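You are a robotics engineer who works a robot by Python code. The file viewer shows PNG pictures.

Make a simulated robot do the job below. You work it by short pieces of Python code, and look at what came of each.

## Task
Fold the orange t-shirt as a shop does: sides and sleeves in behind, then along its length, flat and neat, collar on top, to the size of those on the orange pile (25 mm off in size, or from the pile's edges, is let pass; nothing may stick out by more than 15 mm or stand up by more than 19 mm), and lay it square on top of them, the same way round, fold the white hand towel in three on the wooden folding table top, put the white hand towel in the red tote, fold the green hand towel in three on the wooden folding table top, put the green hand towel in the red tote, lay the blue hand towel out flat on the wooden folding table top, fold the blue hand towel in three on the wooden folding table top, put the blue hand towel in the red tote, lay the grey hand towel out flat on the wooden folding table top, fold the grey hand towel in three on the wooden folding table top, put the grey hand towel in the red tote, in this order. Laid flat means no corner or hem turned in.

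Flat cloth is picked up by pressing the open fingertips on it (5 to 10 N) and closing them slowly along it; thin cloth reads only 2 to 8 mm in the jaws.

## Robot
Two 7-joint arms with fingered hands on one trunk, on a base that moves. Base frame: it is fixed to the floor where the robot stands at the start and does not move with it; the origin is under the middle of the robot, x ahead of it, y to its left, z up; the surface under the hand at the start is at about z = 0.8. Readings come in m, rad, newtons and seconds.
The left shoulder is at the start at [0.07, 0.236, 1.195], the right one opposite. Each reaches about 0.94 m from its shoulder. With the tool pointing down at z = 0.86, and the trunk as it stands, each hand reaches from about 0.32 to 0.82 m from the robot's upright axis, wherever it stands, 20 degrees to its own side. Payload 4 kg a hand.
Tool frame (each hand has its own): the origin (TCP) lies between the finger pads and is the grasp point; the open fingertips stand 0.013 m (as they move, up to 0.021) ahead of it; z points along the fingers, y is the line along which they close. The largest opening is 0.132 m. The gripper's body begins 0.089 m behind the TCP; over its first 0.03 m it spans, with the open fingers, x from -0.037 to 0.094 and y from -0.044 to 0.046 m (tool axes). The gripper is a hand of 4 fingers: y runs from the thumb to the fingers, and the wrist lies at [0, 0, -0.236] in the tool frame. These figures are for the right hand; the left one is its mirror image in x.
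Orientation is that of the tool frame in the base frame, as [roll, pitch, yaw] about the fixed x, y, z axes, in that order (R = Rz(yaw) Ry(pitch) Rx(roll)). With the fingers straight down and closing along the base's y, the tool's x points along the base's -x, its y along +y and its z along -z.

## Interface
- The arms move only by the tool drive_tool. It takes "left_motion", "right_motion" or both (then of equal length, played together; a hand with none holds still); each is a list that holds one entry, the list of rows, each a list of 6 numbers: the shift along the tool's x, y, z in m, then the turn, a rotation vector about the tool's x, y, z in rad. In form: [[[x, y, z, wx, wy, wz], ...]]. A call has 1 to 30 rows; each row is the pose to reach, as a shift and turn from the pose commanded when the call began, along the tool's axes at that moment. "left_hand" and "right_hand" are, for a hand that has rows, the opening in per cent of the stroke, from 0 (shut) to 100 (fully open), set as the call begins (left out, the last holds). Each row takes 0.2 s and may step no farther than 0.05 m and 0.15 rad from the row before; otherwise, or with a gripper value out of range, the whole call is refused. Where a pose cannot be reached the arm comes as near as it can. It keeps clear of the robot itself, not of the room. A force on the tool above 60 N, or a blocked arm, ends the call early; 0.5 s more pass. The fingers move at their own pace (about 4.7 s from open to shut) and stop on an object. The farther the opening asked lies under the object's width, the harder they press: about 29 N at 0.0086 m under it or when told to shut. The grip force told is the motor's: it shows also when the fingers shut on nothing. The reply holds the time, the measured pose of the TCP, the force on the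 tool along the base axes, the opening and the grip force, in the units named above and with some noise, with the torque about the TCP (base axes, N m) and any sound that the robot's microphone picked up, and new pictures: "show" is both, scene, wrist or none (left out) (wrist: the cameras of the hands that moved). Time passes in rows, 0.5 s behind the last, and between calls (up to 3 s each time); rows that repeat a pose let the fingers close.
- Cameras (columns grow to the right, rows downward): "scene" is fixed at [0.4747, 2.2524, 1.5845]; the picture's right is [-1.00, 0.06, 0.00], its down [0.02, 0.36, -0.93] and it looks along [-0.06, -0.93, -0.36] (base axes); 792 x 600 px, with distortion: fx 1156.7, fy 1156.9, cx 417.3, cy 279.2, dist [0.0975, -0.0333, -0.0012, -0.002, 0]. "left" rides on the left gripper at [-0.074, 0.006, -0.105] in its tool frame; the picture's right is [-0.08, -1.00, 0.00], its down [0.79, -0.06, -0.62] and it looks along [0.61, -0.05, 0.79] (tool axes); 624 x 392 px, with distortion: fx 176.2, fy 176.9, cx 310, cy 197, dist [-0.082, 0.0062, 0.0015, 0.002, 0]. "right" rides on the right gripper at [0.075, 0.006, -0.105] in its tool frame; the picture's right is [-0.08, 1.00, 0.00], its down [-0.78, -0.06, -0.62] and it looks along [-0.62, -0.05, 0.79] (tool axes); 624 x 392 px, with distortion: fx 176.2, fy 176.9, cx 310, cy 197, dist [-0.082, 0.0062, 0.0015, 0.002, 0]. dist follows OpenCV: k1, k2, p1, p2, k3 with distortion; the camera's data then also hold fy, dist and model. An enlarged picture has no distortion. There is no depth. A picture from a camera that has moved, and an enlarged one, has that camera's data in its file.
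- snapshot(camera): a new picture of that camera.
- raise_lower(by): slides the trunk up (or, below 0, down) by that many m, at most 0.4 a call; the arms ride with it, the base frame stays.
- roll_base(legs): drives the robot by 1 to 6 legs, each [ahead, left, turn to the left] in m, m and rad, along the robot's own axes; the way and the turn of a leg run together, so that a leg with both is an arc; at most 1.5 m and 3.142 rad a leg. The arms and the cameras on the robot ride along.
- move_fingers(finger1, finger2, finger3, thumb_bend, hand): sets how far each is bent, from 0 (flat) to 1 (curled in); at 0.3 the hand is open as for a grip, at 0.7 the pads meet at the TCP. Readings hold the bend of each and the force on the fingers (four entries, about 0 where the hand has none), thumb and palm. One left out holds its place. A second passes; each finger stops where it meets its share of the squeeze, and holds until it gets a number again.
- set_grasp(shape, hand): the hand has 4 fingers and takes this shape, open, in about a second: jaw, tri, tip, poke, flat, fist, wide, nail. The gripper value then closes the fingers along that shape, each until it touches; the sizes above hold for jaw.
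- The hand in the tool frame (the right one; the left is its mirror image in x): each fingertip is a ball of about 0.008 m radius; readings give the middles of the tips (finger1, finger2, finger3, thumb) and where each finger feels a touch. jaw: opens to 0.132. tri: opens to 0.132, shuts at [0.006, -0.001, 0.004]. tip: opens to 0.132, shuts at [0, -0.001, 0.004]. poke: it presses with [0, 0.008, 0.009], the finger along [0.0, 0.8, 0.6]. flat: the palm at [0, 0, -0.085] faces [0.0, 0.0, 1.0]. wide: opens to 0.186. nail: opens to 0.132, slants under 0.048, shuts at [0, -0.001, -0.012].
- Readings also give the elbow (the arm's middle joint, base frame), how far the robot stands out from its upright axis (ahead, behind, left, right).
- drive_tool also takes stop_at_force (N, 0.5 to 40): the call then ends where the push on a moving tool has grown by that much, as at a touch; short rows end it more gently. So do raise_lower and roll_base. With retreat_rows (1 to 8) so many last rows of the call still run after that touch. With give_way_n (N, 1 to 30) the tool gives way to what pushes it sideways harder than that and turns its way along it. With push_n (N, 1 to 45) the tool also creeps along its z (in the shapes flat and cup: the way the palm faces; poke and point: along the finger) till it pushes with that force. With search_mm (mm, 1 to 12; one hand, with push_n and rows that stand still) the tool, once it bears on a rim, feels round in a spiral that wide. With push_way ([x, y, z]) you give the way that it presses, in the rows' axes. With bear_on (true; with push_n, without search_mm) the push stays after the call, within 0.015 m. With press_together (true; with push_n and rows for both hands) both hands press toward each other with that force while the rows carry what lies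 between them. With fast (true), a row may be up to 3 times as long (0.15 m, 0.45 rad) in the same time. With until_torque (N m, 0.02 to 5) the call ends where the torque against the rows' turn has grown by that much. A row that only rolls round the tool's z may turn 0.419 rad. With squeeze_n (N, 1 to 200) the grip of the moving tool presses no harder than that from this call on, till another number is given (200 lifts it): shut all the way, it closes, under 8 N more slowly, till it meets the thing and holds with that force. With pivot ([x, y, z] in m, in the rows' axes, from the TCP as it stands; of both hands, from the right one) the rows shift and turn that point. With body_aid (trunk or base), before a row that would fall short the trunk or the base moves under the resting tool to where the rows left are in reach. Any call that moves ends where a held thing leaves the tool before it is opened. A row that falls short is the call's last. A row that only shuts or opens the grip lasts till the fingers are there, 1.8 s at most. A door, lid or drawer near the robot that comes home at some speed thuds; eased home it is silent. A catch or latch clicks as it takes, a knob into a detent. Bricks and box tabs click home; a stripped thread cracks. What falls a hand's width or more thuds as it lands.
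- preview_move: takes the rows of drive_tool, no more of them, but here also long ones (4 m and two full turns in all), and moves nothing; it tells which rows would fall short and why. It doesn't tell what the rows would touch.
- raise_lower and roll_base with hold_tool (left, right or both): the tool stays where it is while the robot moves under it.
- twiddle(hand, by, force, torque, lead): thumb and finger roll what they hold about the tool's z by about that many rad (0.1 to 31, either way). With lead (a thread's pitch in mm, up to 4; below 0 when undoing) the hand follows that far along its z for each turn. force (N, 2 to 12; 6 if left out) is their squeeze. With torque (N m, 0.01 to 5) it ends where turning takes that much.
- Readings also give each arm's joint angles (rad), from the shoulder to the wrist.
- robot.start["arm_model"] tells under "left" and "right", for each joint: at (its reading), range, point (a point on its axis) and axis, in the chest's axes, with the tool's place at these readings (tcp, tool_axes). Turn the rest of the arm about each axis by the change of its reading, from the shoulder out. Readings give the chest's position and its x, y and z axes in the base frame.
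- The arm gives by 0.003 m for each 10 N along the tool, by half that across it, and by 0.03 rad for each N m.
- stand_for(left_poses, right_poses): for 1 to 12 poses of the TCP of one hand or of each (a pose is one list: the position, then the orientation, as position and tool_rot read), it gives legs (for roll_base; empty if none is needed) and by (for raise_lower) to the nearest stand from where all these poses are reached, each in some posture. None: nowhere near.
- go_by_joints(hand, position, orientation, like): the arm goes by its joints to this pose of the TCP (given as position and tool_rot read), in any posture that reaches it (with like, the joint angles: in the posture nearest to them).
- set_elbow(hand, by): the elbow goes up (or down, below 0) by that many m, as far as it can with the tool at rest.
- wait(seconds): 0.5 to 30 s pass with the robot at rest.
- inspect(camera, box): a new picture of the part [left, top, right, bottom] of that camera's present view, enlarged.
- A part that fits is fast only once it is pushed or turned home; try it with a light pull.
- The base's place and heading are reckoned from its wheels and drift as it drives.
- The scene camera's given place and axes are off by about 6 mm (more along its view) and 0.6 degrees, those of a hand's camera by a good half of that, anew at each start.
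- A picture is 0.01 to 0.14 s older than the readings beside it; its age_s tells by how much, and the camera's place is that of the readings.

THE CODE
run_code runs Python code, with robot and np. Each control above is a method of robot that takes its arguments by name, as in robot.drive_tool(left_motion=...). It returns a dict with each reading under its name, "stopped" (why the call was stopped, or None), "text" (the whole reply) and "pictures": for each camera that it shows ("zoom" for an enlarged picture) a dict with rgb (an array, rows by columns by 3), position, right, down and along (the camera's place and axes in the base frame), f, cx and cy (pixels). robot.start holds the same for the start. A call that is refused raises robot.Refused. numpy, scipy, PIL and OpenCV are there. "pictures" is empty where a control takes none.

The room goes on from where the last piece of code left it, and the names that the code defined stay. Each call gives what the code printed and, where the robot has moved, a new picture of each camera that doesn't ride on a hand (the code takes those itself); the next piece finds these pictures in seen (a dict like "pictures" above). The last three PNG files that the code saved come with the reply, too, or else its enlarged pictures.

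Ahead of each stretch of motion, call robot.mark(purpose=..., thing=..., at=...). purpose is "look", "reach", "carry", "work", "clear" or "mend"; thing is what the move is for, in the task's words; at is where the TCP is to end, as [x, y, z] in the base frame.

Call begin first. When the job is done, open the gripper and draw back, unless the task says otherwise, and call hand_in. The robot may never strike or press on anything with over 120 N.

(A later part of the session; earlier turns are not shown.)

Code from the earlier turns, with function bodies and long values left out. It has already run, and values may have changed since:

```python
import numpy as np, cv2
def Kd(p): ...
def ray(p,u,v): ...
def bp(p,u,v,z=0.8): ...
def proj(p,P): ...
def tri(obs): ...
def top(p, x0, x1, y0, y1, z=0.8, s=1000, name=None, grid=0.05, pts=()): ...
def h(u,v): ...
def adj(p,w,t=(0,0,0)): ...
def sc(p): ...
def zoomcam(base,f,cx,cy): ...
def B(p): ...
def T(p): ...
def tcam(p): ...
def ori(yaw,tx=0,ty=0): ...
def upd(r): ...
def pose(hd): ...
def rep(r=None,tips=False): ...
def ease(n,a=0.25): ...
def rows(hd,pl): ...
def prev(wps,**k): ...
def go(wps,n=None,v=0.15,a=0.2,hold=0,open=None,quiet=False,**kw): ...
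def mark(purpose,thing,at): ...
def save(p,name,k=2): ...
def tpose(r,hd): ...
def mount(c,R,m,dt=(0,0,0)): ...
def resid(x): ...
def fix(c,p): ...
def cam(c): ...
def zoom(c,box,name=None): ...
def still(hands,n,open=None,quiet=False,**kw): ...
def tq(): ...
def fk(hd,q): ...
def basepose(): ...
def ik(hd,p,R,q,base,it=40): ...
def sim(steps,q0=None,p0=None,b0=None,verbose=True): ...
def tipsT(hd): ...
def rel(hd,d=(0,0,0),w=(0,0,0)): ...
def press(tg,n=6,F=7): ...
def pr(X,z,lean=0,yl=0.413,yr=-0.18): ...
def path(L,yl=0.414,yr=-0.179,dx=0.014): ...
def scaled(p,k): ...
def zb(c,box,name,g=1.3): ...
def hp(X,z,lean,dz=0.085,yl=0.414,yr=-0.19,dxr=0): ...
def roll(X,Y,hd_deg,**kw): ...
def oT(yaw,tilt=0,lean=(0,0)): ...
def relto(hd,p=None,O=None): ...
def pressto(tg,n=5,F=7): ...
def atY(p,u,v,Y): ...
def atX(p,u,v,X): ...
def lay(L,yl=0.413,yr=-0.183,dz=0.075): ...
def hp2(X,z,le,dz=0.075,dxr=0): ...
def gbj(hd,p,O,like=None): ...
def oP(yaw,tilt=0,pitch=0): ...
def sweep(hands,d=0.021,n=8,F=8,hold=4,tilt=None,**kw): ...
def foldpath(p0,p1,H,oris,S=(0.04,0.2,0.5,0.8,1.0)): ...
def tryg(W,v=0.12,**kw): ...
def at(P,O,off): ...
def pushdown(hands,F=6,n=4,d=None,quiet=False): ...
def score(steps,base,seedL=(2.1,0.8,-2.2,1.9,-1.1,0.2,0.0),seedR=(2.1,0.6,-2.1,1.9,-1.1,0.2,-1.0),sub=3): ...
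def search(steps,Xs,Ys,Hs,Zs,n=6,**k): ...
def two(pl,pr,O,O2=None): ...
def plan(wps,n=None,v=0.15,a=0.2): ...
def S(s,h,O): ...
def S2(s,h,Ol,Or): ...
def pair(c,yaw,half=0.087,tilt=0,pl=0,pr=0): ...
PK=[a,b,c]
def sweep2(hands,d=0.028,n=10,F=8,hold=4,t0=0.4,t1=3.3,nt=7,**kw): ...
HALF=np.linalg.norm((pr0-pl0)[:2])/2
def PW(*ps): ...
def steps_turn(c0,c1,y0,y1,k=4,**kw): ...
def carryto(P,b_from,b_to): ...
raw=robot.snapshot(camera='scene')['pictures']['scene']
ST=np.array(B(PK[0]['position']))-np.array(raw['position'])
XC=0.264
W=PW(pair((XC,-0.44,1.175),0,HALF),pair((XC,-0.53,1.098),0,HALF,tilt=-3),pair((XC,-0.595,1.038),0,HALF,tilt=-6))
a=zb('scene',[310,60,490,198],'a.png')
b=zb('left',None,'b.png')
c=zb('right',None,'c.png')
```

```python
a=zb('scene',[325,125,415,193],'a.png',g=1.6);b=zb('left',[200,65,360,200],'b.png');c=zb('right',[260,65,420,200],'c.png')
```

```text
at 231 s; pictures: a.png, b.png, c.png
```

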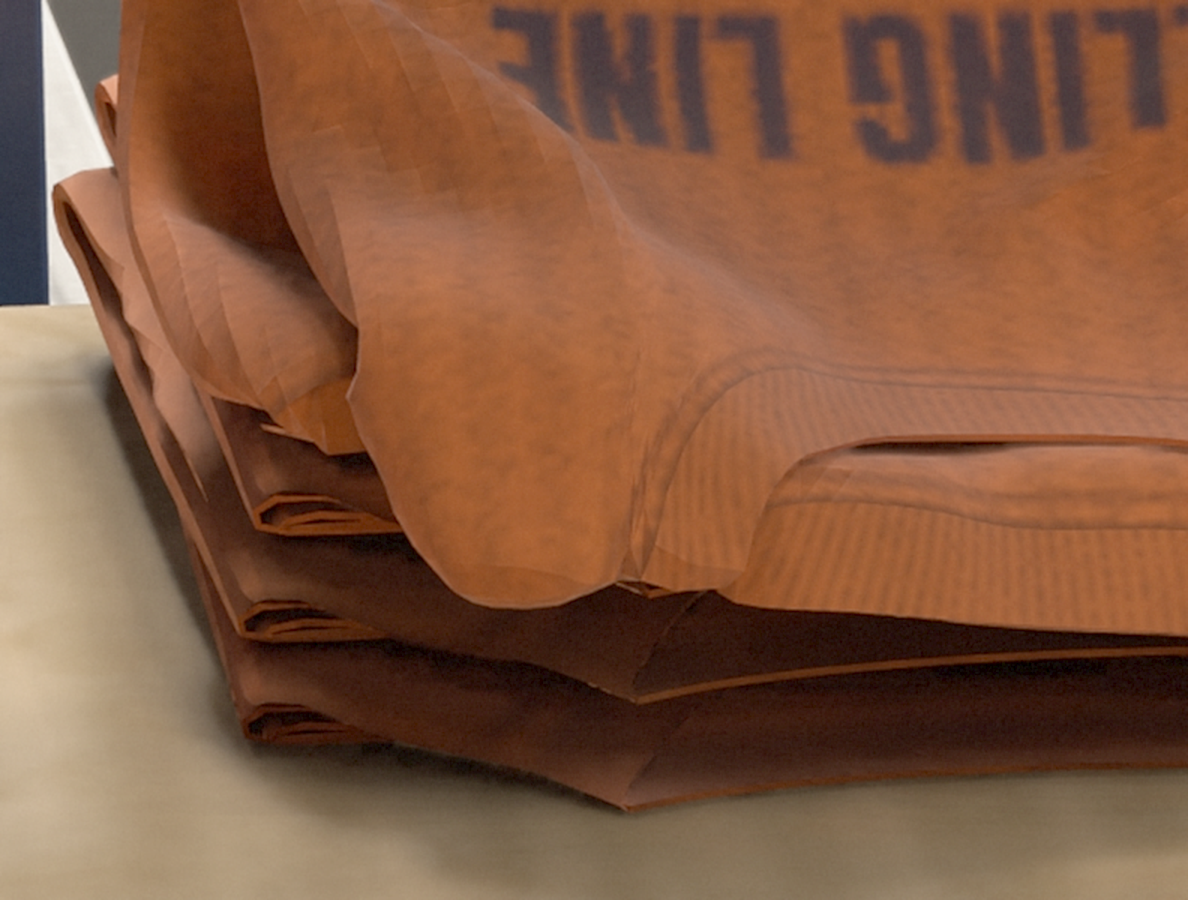

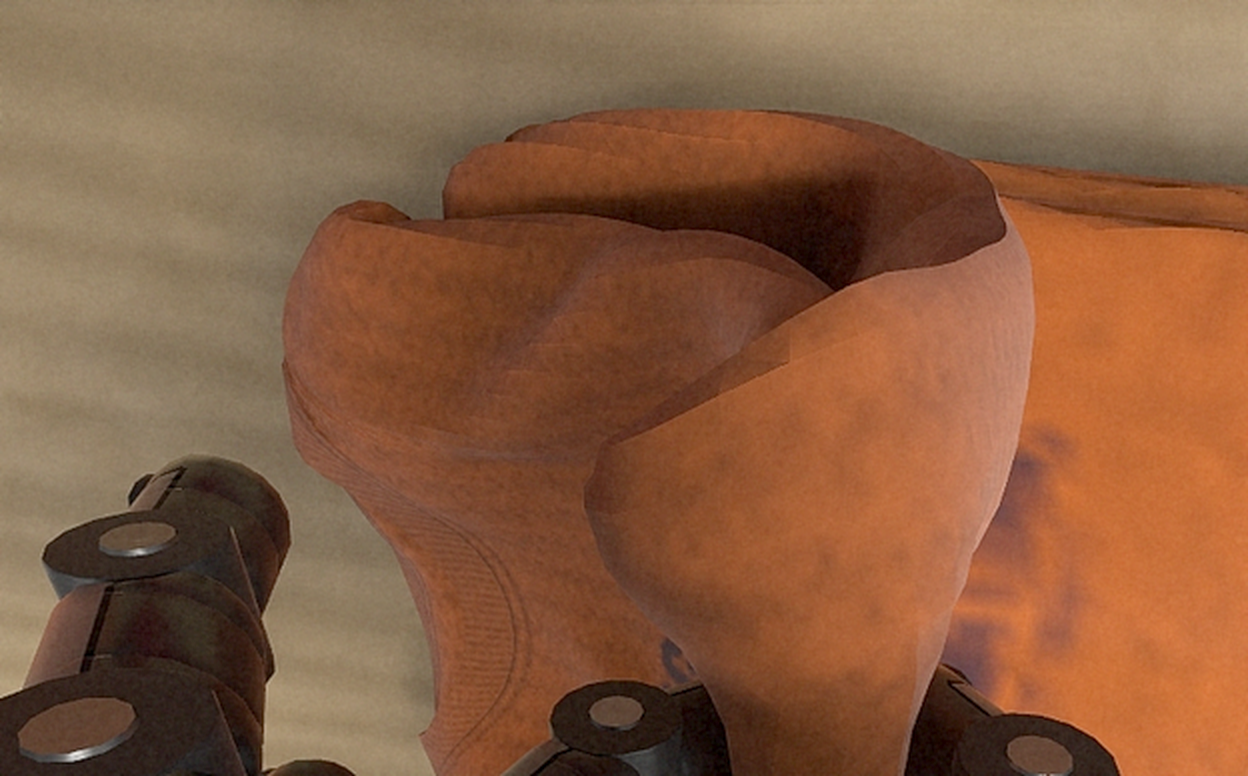

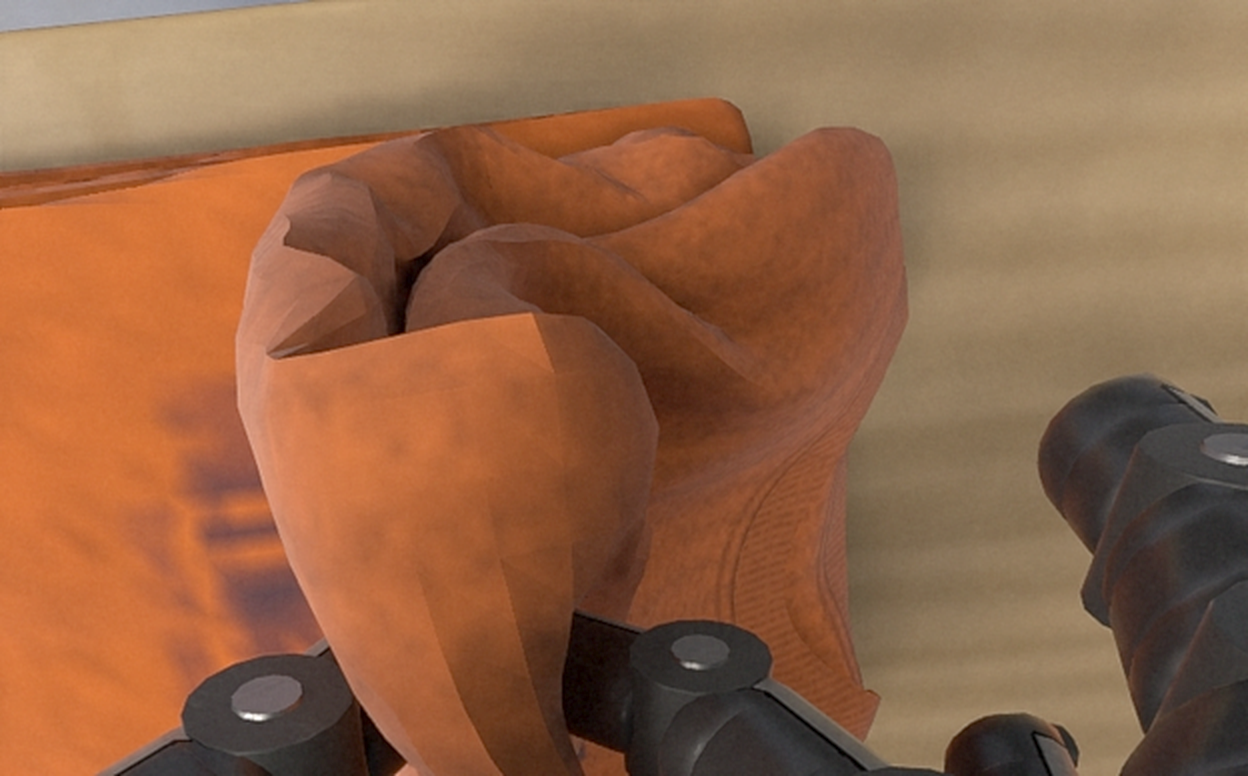

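```python
r=roll(-0.14,-0.52,-32,hold_tool='both')
mark('carry','orange t-shirt',[0.353,-0.745,0.935])
W=PW(pair((XC,-0.655,1.02),0,HALF,tilt=-12),pair((XC,-0.715,0.97),0,HALF,tilt=-18),pair((XC,-0.748,0.935),0,HALF,tilt=-22))
r=tryg(W,v=0.08)
a=zb('scene',[310,75,480,198],'a.png');b=zb('left',None,'b.png');c=zb('right',None,'c.png')
```

```text
t 235.6 stopped None base [-0.0905, -0.5346, -0.472] chest z 1.3288
  left [ 0.3556 -0.5978  1.038 ] z [ 0.01  0.1  -0.99] y [0.   0.99 0.1 ] F [-1.   0.1  0.2] w 0.0128 g 29.1 ff [0.0, 0.0, 0.0, 0.0, 0.0, 0.0] q [ 2.11  0.56 -2.22  2.05 -1.17  0.29 -1.2 ] elb [ 0.36 -0.37  1.47]
  right [ 0.1769 -0.5982  1.038 ] z [-0.    0.11 -0.99] y [-0.    0.99  0.11] F [1.3 0.5 0. ] w 0.0079 g 28.6 ff [0.0, 0.1, 0.0, 0.0, 0.0, 0.1] q [ 1.96 -0.06 -1.81  2.05 -1.05  0.22  1.58] elb [ 0.1  -0.89  1.45]
base now [ -0.139  -0.524 -32.294   1.329]
t 239.0 stopped None base [-0.0905, -0.5346, -0.472] chest z 1.3287
  left [ 0.3526 -0.7499  0.9351] z [ 0.    0.37 -0.93] y [0.   0.93 0.37] F [-1.4  0.6  0.6] w 0.0123 g 29.2 ff [0.0, 0.0, 0.0, 0.0, 0.1, 0.1] q [ 1.75 -0.18 -2.36  1.12 -1.29  0.6  -1.39] elb [ 0.29 -0.61  1.37]
  right [ 0.1732 -0.75    0.9341] z [ 0.    0.38 -0.93] y [-0.    0.93  0.38] F [1.5 1.3 0.7] w 0.0081 g 29.0 ff [0.1, 0.0, 0.0, 0.1, 0.0, 0.0] q [ 1.71  0.48 -2.1   2.02 -0.79  0.15  0.93] elb [-0.01 -1.04  1.36]
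at 240 s; pictures: scene, a.png, b.png, c.png
```

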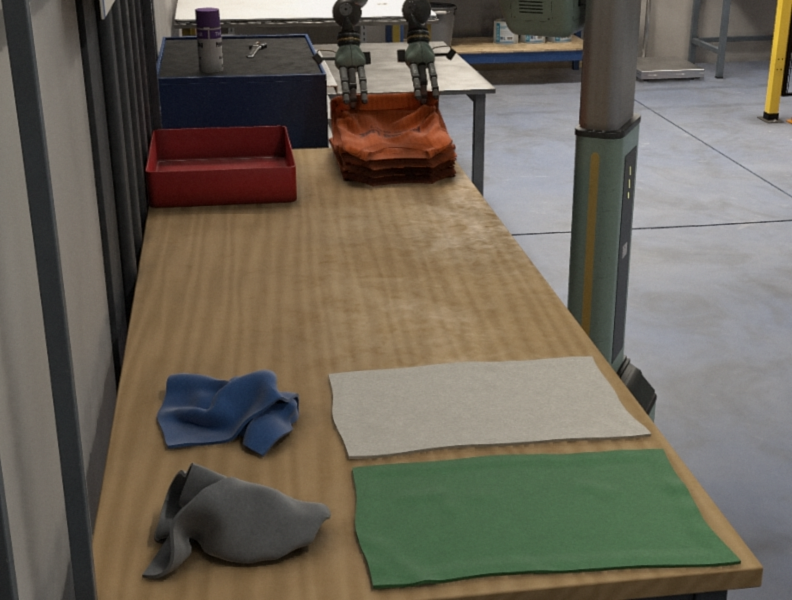

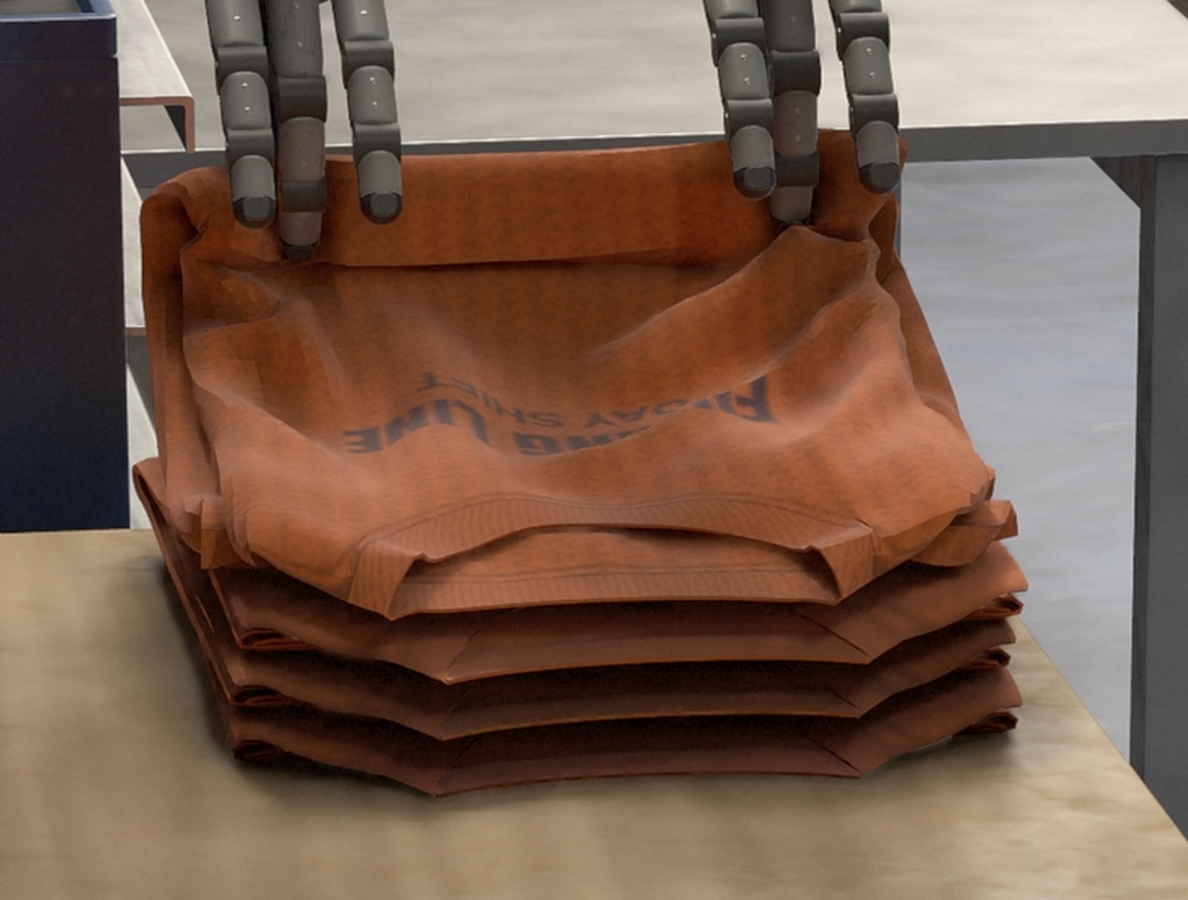

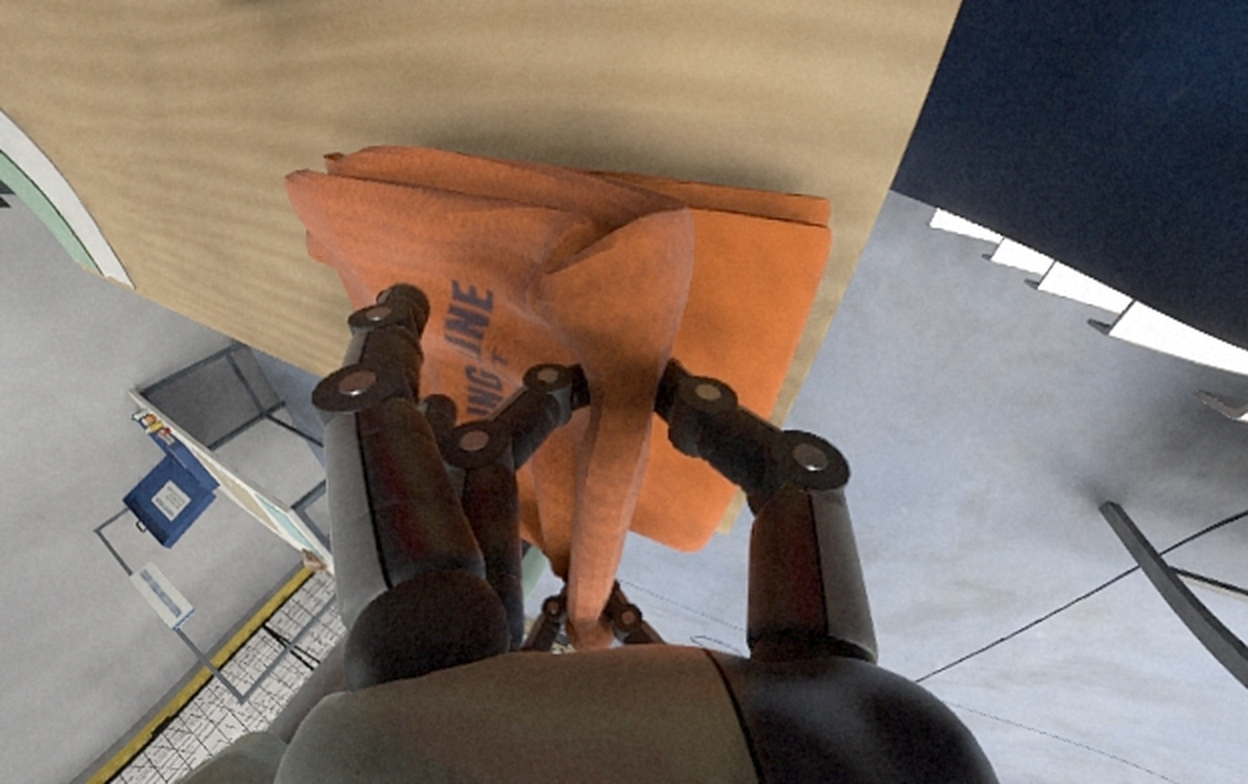

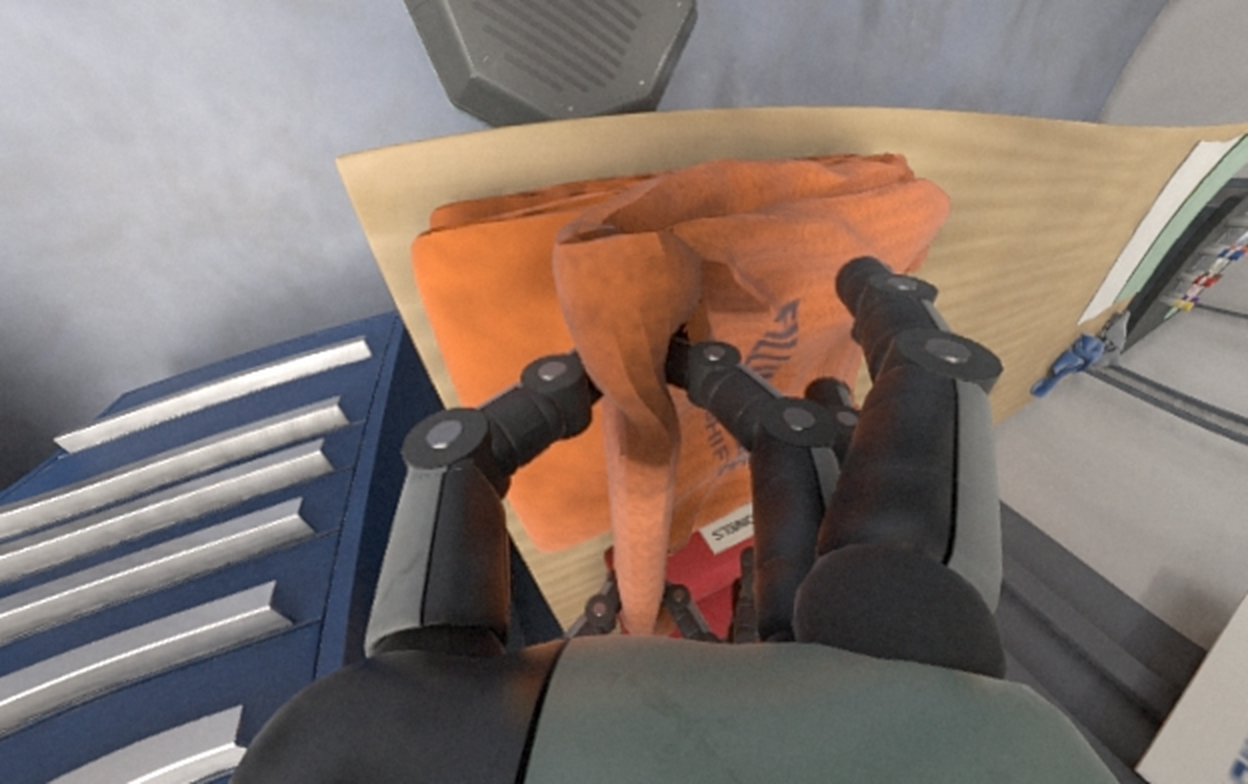

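```python
bz=zb('left',[125,55,265,150],'b.png');cz=zb('right',[360,55,500,150],'c.png')
print('pile fold far',bp(b,830,230,0.86).round(3),'near',bp(b,695,551,0.86).round(3),'| R near',bp(c,413,243,0.86).round(3),'far',bp(c,540,550,0.86).round(3))
for z in (0.875,0.885):
    print(z,'L sh far',bp(b,287,178,z).round(3),'tip far',bp(b,309,259,z).round(3),'hem far',bp(b,325,160,z-0.01).round(3),'R sh near',bp(c,945,195,z).round(3),'hem near',bp(c,903,156,z-0.01).round(3))
    print('  scene',[bp(a,u,v,z).round(3).tolist() for u,v in [(390,618),(835,604),(245,555),(992,490),(203,565),(1015,535)]])
print('pile scene',[bp(a,u,v,z).round(3).tolist() for u,v,z in [(446,680,0.849),(868,662,0.849),(240,628,0.858),(1027,587,0.858)]])
```

```text
pile fold far [ 0.402 -0.806  0.86 ] near [ 0.14  -0.804  0.86 ] | R near [ 0.138 -0.812  0.86 ] far [ 0.39  -0.812  0.86 ]
0.875 L sh far [ 0.395 -0.463  0.875] tip far [ 0.335 -0.454  0.875] hem far [ 0.406 -0.499  0.865] R sh near [ 0.151 -0.478  0.875] hem near [ 0.127 -0.524  0.865]
  scene [[0.369, -0.414, 0.875], [0.218, -0.411, 0.875], [0.408, -0.504, 0.875], [0.137, -0.557, 0.875], [0.424, -0.492, 0.875], [0.141, -0.493, 0.875]]
0.885 L sh far [ 0.397 -0.482  0.885] tip far [ 0.341 -0.474  0.885] hem far [ 0.407 -0.515  0.875] R sh near [ 0.148 -0.497  0.885] hem near [ 0.125 -0.539  0.875]
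  scene [[0.373, -0.377, 0.885], [0.225, -0.373, 0.885], [0.412, -0.465, 0.885], [0.144, -0.518, 0.885], [0.428, -0.454, 0.885], [0.148, -0.455, 0.885]]
pile scene [[0.349, -0.428, 0.849], [0.203, -0.43, 0.849], [0.414, -0.471, 0.858], [0.137, -0.487, 0.858]]
at 240 s; pictures: b.png, c.png
```

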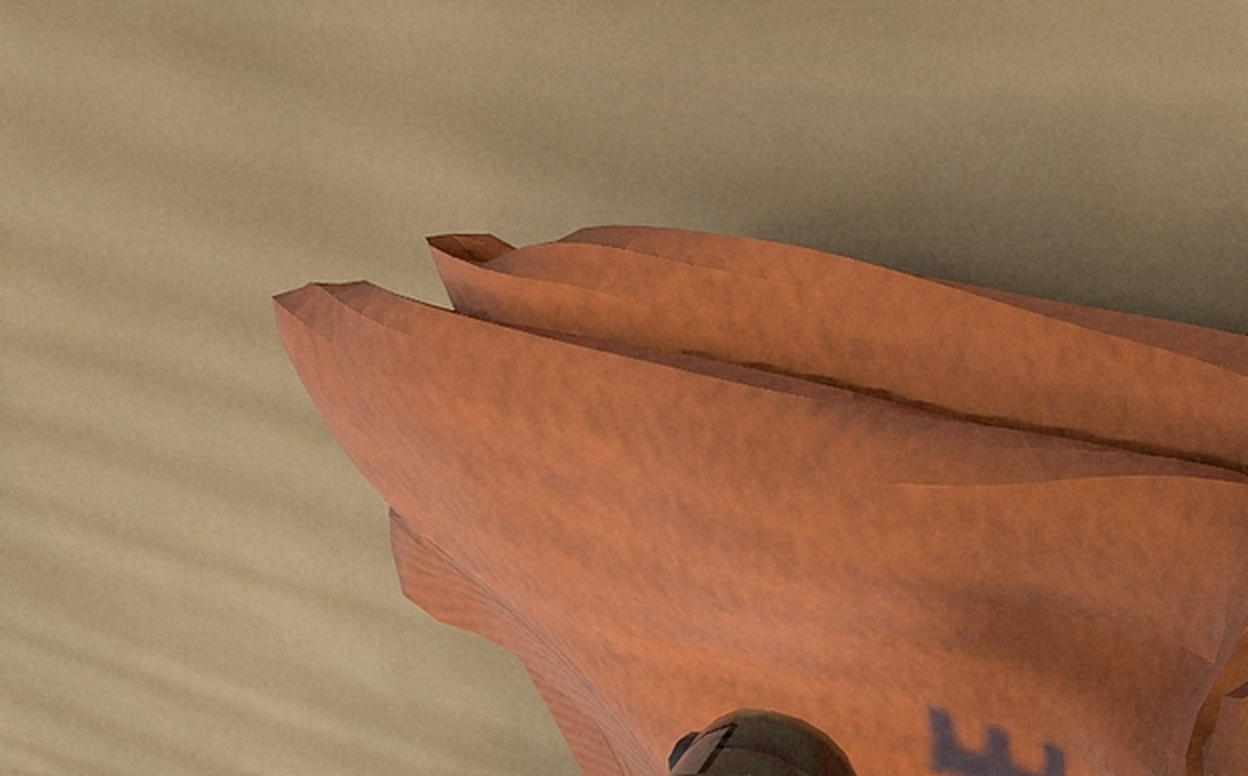

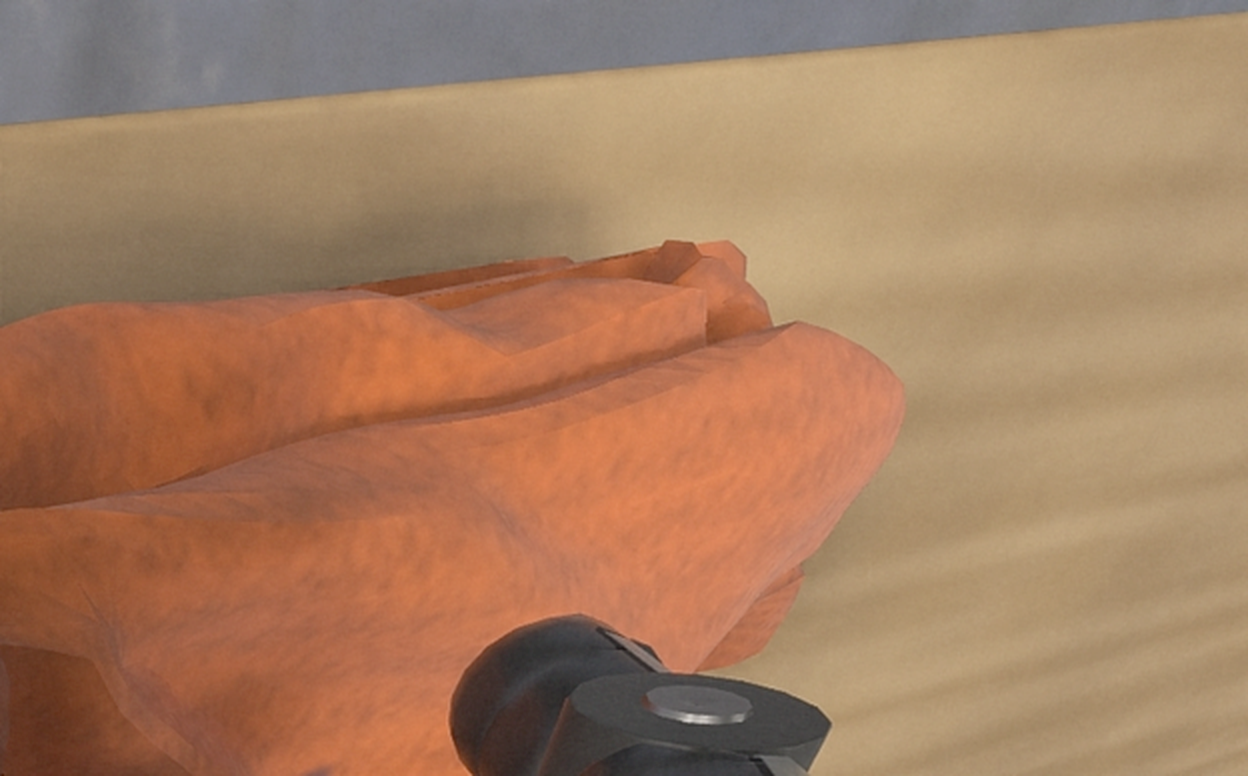

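```python
mark('carry','orange t-shirt',[0.351,-0.777,0.897])
for tl in (-35,-30,-25):
    W=PW(pair((0.262,-0.77,0.915),0,HALF,tilt=(tl-22)/2),pair((0.262,-0.778,0.897),0,HALF,tilt=tl))
    pl=plan(W,None,0.05,0.2);t=robot.preview_move(**{hd+'_motion':[rows(hd,pl[hd])] for hd in pl})['text'];print(tl,t[:200])
    if 'every row' in t: break
r=tryg(W,v=0.05)
a=zb('scene',[310,75,480,198],'a.png');b=zb('left',None,'b.png');c=zb('right',None,'c.png')
```

```text
-35 left hand would fall short: row 4, 5, 6, 7, 8, 9 (row 4: joint 2, 3, 5 at its end (1 is at the shoulder); short by 0.003 m and 0.017 rad; the last pose is in reach with the trunk moved by 0.05 m; with
-30 left hand would fall short: row 4, 5, 6 (row 4: joint 2, 3, 5 at its end (1 is at the shoulder); short by 0.005 m and 0.017 rad; the last pose is in reach with the trunk moved by 0.05 m; with body_aid
-25 every row is in reach
left fingertips at the last pose, as now bent (base frame): [[0.437, -0.668, 0.926], [0.42, -0.731, 0.898], [0.391, -0.673, 0.927], [0.422, -0.752, 0.891]]
right fingertips at th
t 242.1 stopped None base [-0.0905, -0.5346, -0.472] chest z 1.3296
  left [ 0.3513 -0.777   0.8973] z [ 0.    0.41 -0.91] y [0.   0.91 0.41] F [-1.4  0.6  1.2] w 0.0121 g 28.9 ff [0.0, 0.0, 0.0, 0.0, 0.0, 0.0] q [ 1.53 -0.4  -2.52  0.64 -1.42  0.72 -1.62] elb [ 0.23 -0.65  1.29]
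  right [ 0.173  -0.7779  0.8973] z [-0.    0.42 -0.91] y [0.   0.91 0.42] F [1.8 1.2 1.4] w 0.0081 g 28.9 ff [0.0, 0.0, 0.0, 0.0, 0.0, 0.0] q [ 1.65  0.52 -2.17  1.92 -0.71  0.19  0.79] elb [-0.02 -1.05  1.34]
at 242 s; pictures: scene, a.png, b.png, c.png
```

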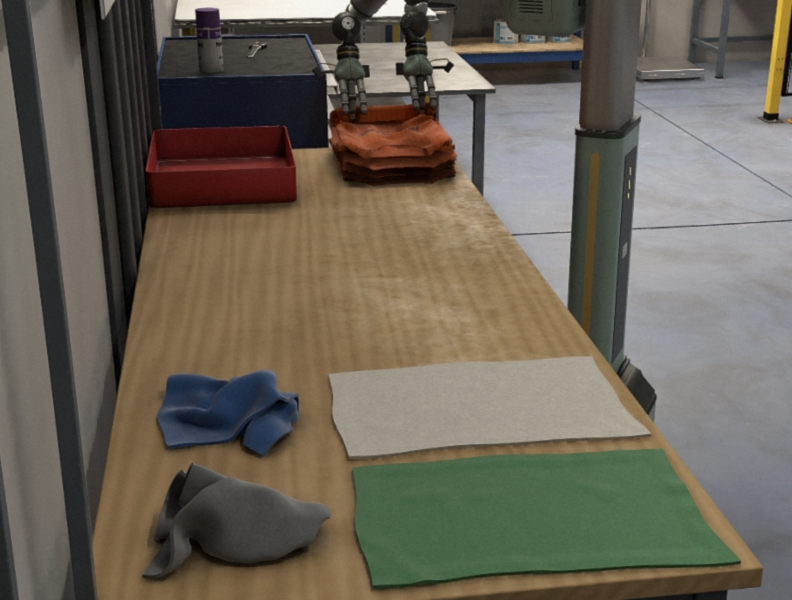

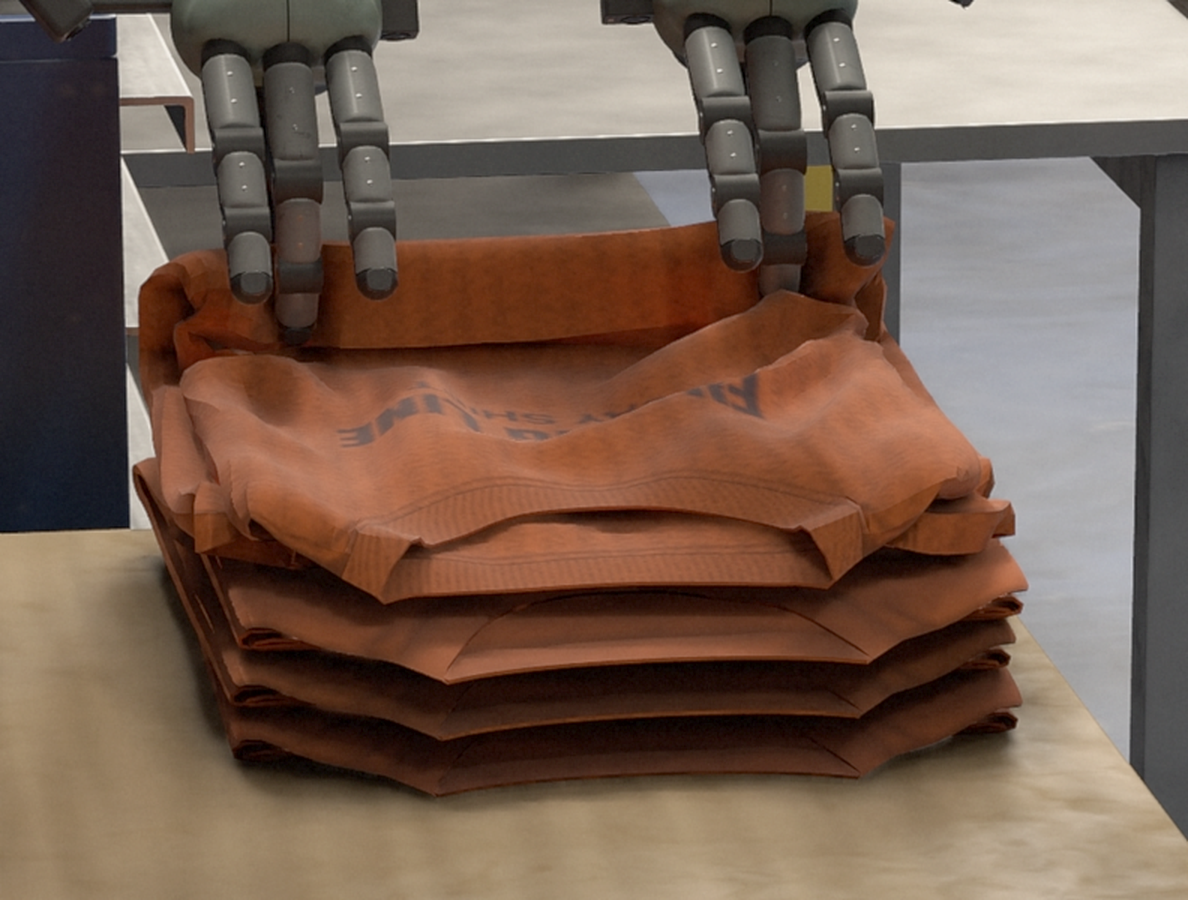

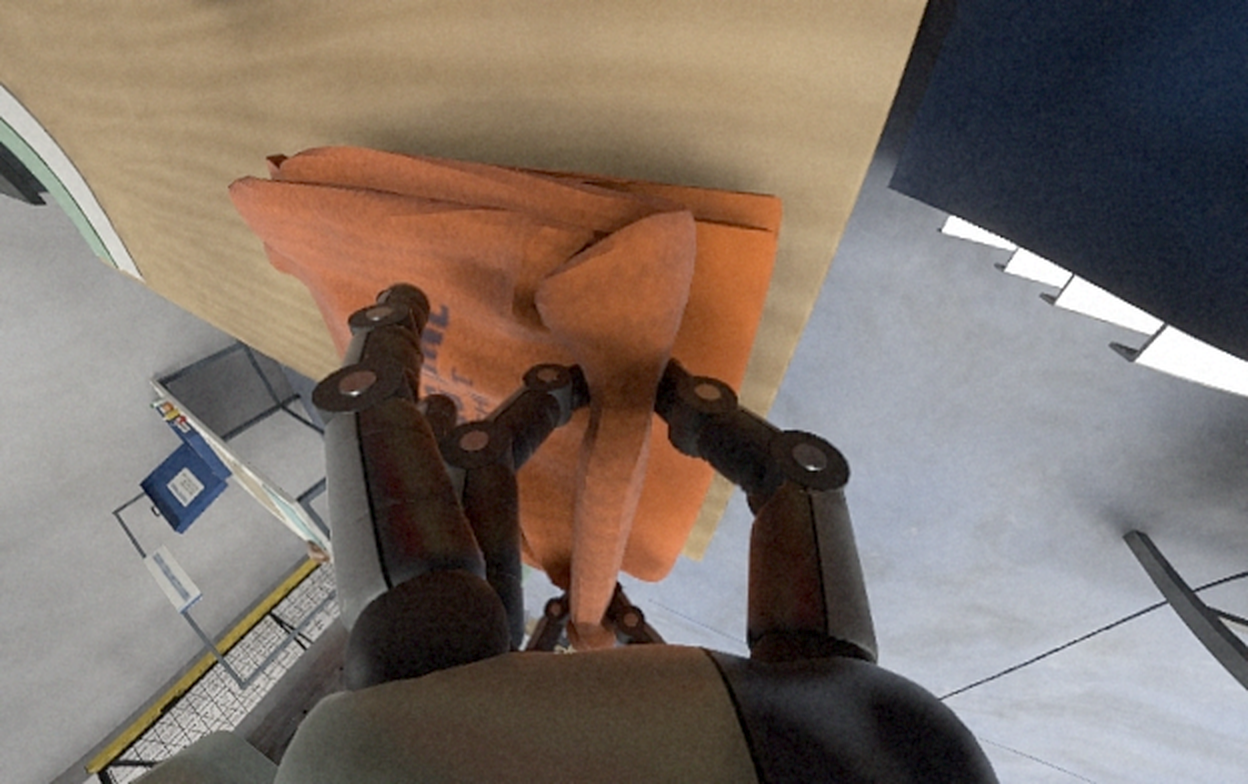

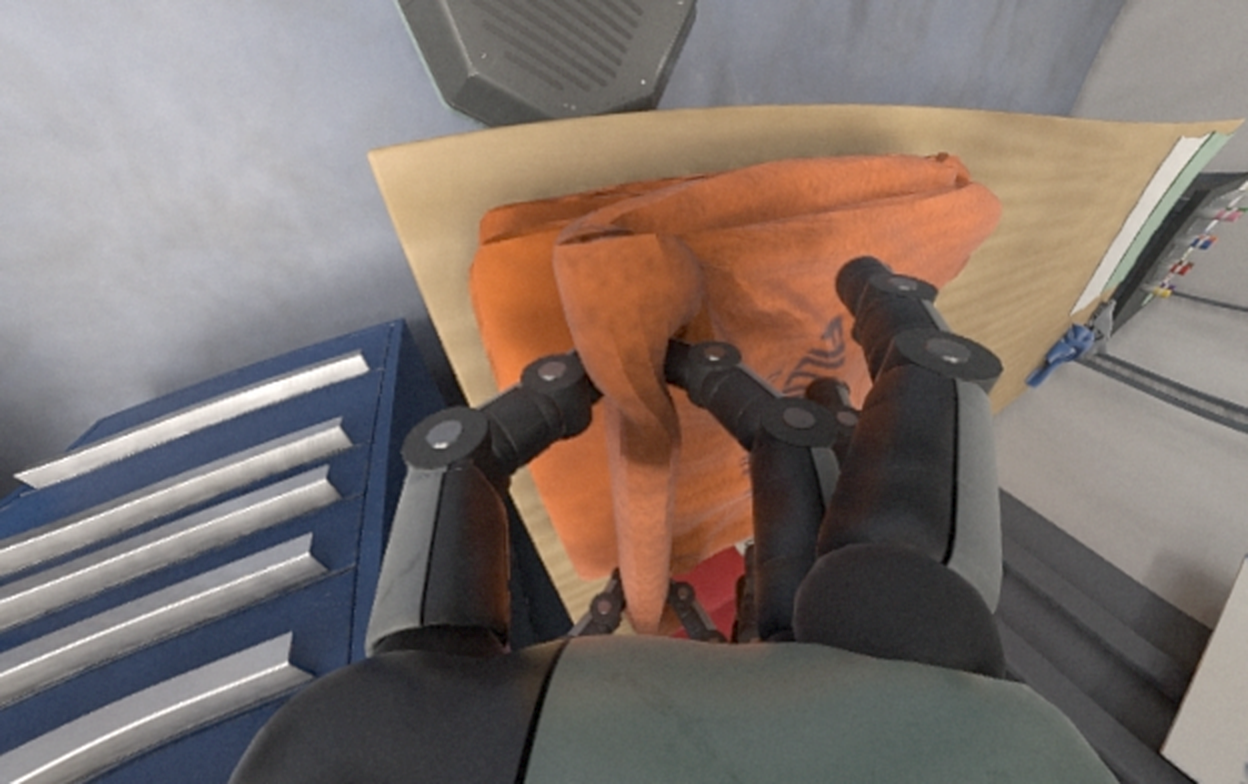

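```python
s=cam('scene')
print('cart bottom corner',tri([(b,890,187),(c,400,320)]))
for Y in (-0.9,-0.95,-1.0): print(Y,atY(s,327,76,Y).round(3),atY(s,341,96,Y).round(3),atY(c,350,662,Y).round(3),atY(c,400,320,Y).round(3))
W=PW(pair((0.262,-0.808,0.897),0,HALF,tilt=-8),pair((0.262,-0.845,0.895),0,HALF,tilt=4))
prev(W)
```

```text
cart bottom corner (array([ 0.40004525, -0.98823751,  0.14580811]), [np.float64(0.009377224950458504), np.float64(0.009377224950458524)])
-0.9 [ 0.414 -0.9    0.981] [ 0.378 -0.9    0.926] [ 0.236 -0.9    0.926] [ 0.241 -0.9    0.607]
-0.95 [ 0.41  -0.95   0.971] [ 0.373 -0.95   0.916] [ 0.315 -0.95   0.884] [ 0.322 -0.95   0.371]
-1.0 [ 0.406 -1.     0.961] [ 0.368 -1.     0.905] [ 0.394 -1.     0.842] [ 0.404 -1.     0.136]
every row is in reach
left fingertips at the last pose, as now bent (base frame): [[0.443, -0.73, 0.885], [0.426, -0.799, 0.889], [0.397, -0.735, 0.886], [0.428, -0.821, 0.894]]
right fingertips at the last pose, as now bent (base frame): [[0.221, -0.75, 0.887], [0.25, -0.813, 0.889], [0.267, -0.745, 0.886], [0.251, -0.833, 0.895]]
at 242 s; pictures: scene
```

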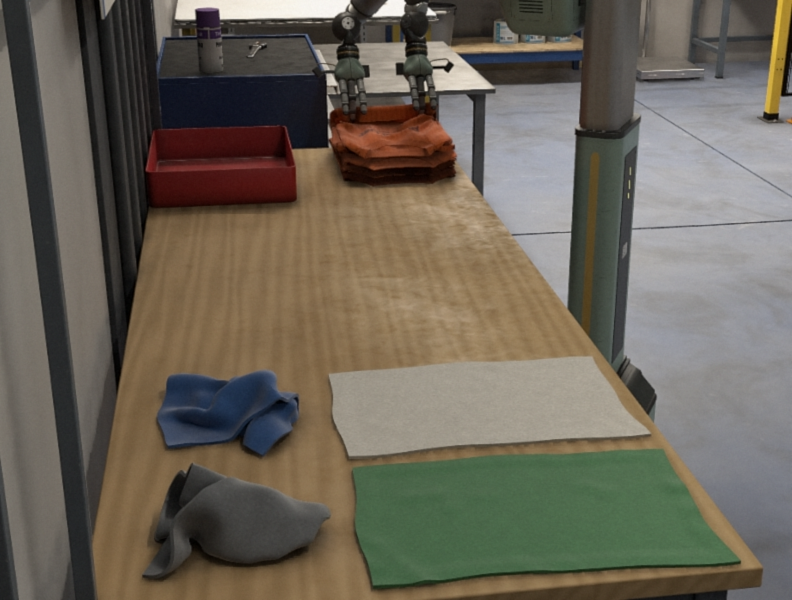

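```python
mark('clear','orange t-shirt',[0.351,-0.83,0.898])
W=PW(pair((0.262,-0.806,0.899),0,HALF,tilt=-10),pair((0.262,-0.83,0.898),0,HALF,tilt=0))
r=tryg(W,n=13,open=45)
a=zb('scene',[310,75,480,198],'a.png');b=zb('left',None,'b.png');c=zb('right',None,'c.png')
```

```text
t 246.0 stopped None base [-0.0905, -0.5346, -0.472] chest z 1.3284
  left [ 0.3519 -0.83    0.8968] z [-0.    0.01 -1.  ] y [-0.    1.    0.01] F [0.4 0.2 0.6] w 0.0605 g 0.0 ff [0.0, 0.1, 0.0, 0.1, 0.0, 0.1] q [ 1.64 -0.02 -2.14  1.18 -1.07  0.27 -1.33] elb [ 0.32 -0.57  1.34]
  right [ 0.1742 -0.8282  0.8983] z [-0.  0. -1.] y [0. 1. 0.] F [0.3 0.2 0.1] w 0.0603 g 0.0 ff [0.0, 0.1, 0.0, 0.1, 0.0, 0.2] q [ 1.76  0.33 -2.21  1.98 -0.97 -0.05  1.02] elb [ 0.03 -1.01  1.37]
at 246 s; pictures: scene, a.png, b.png, c.png
```

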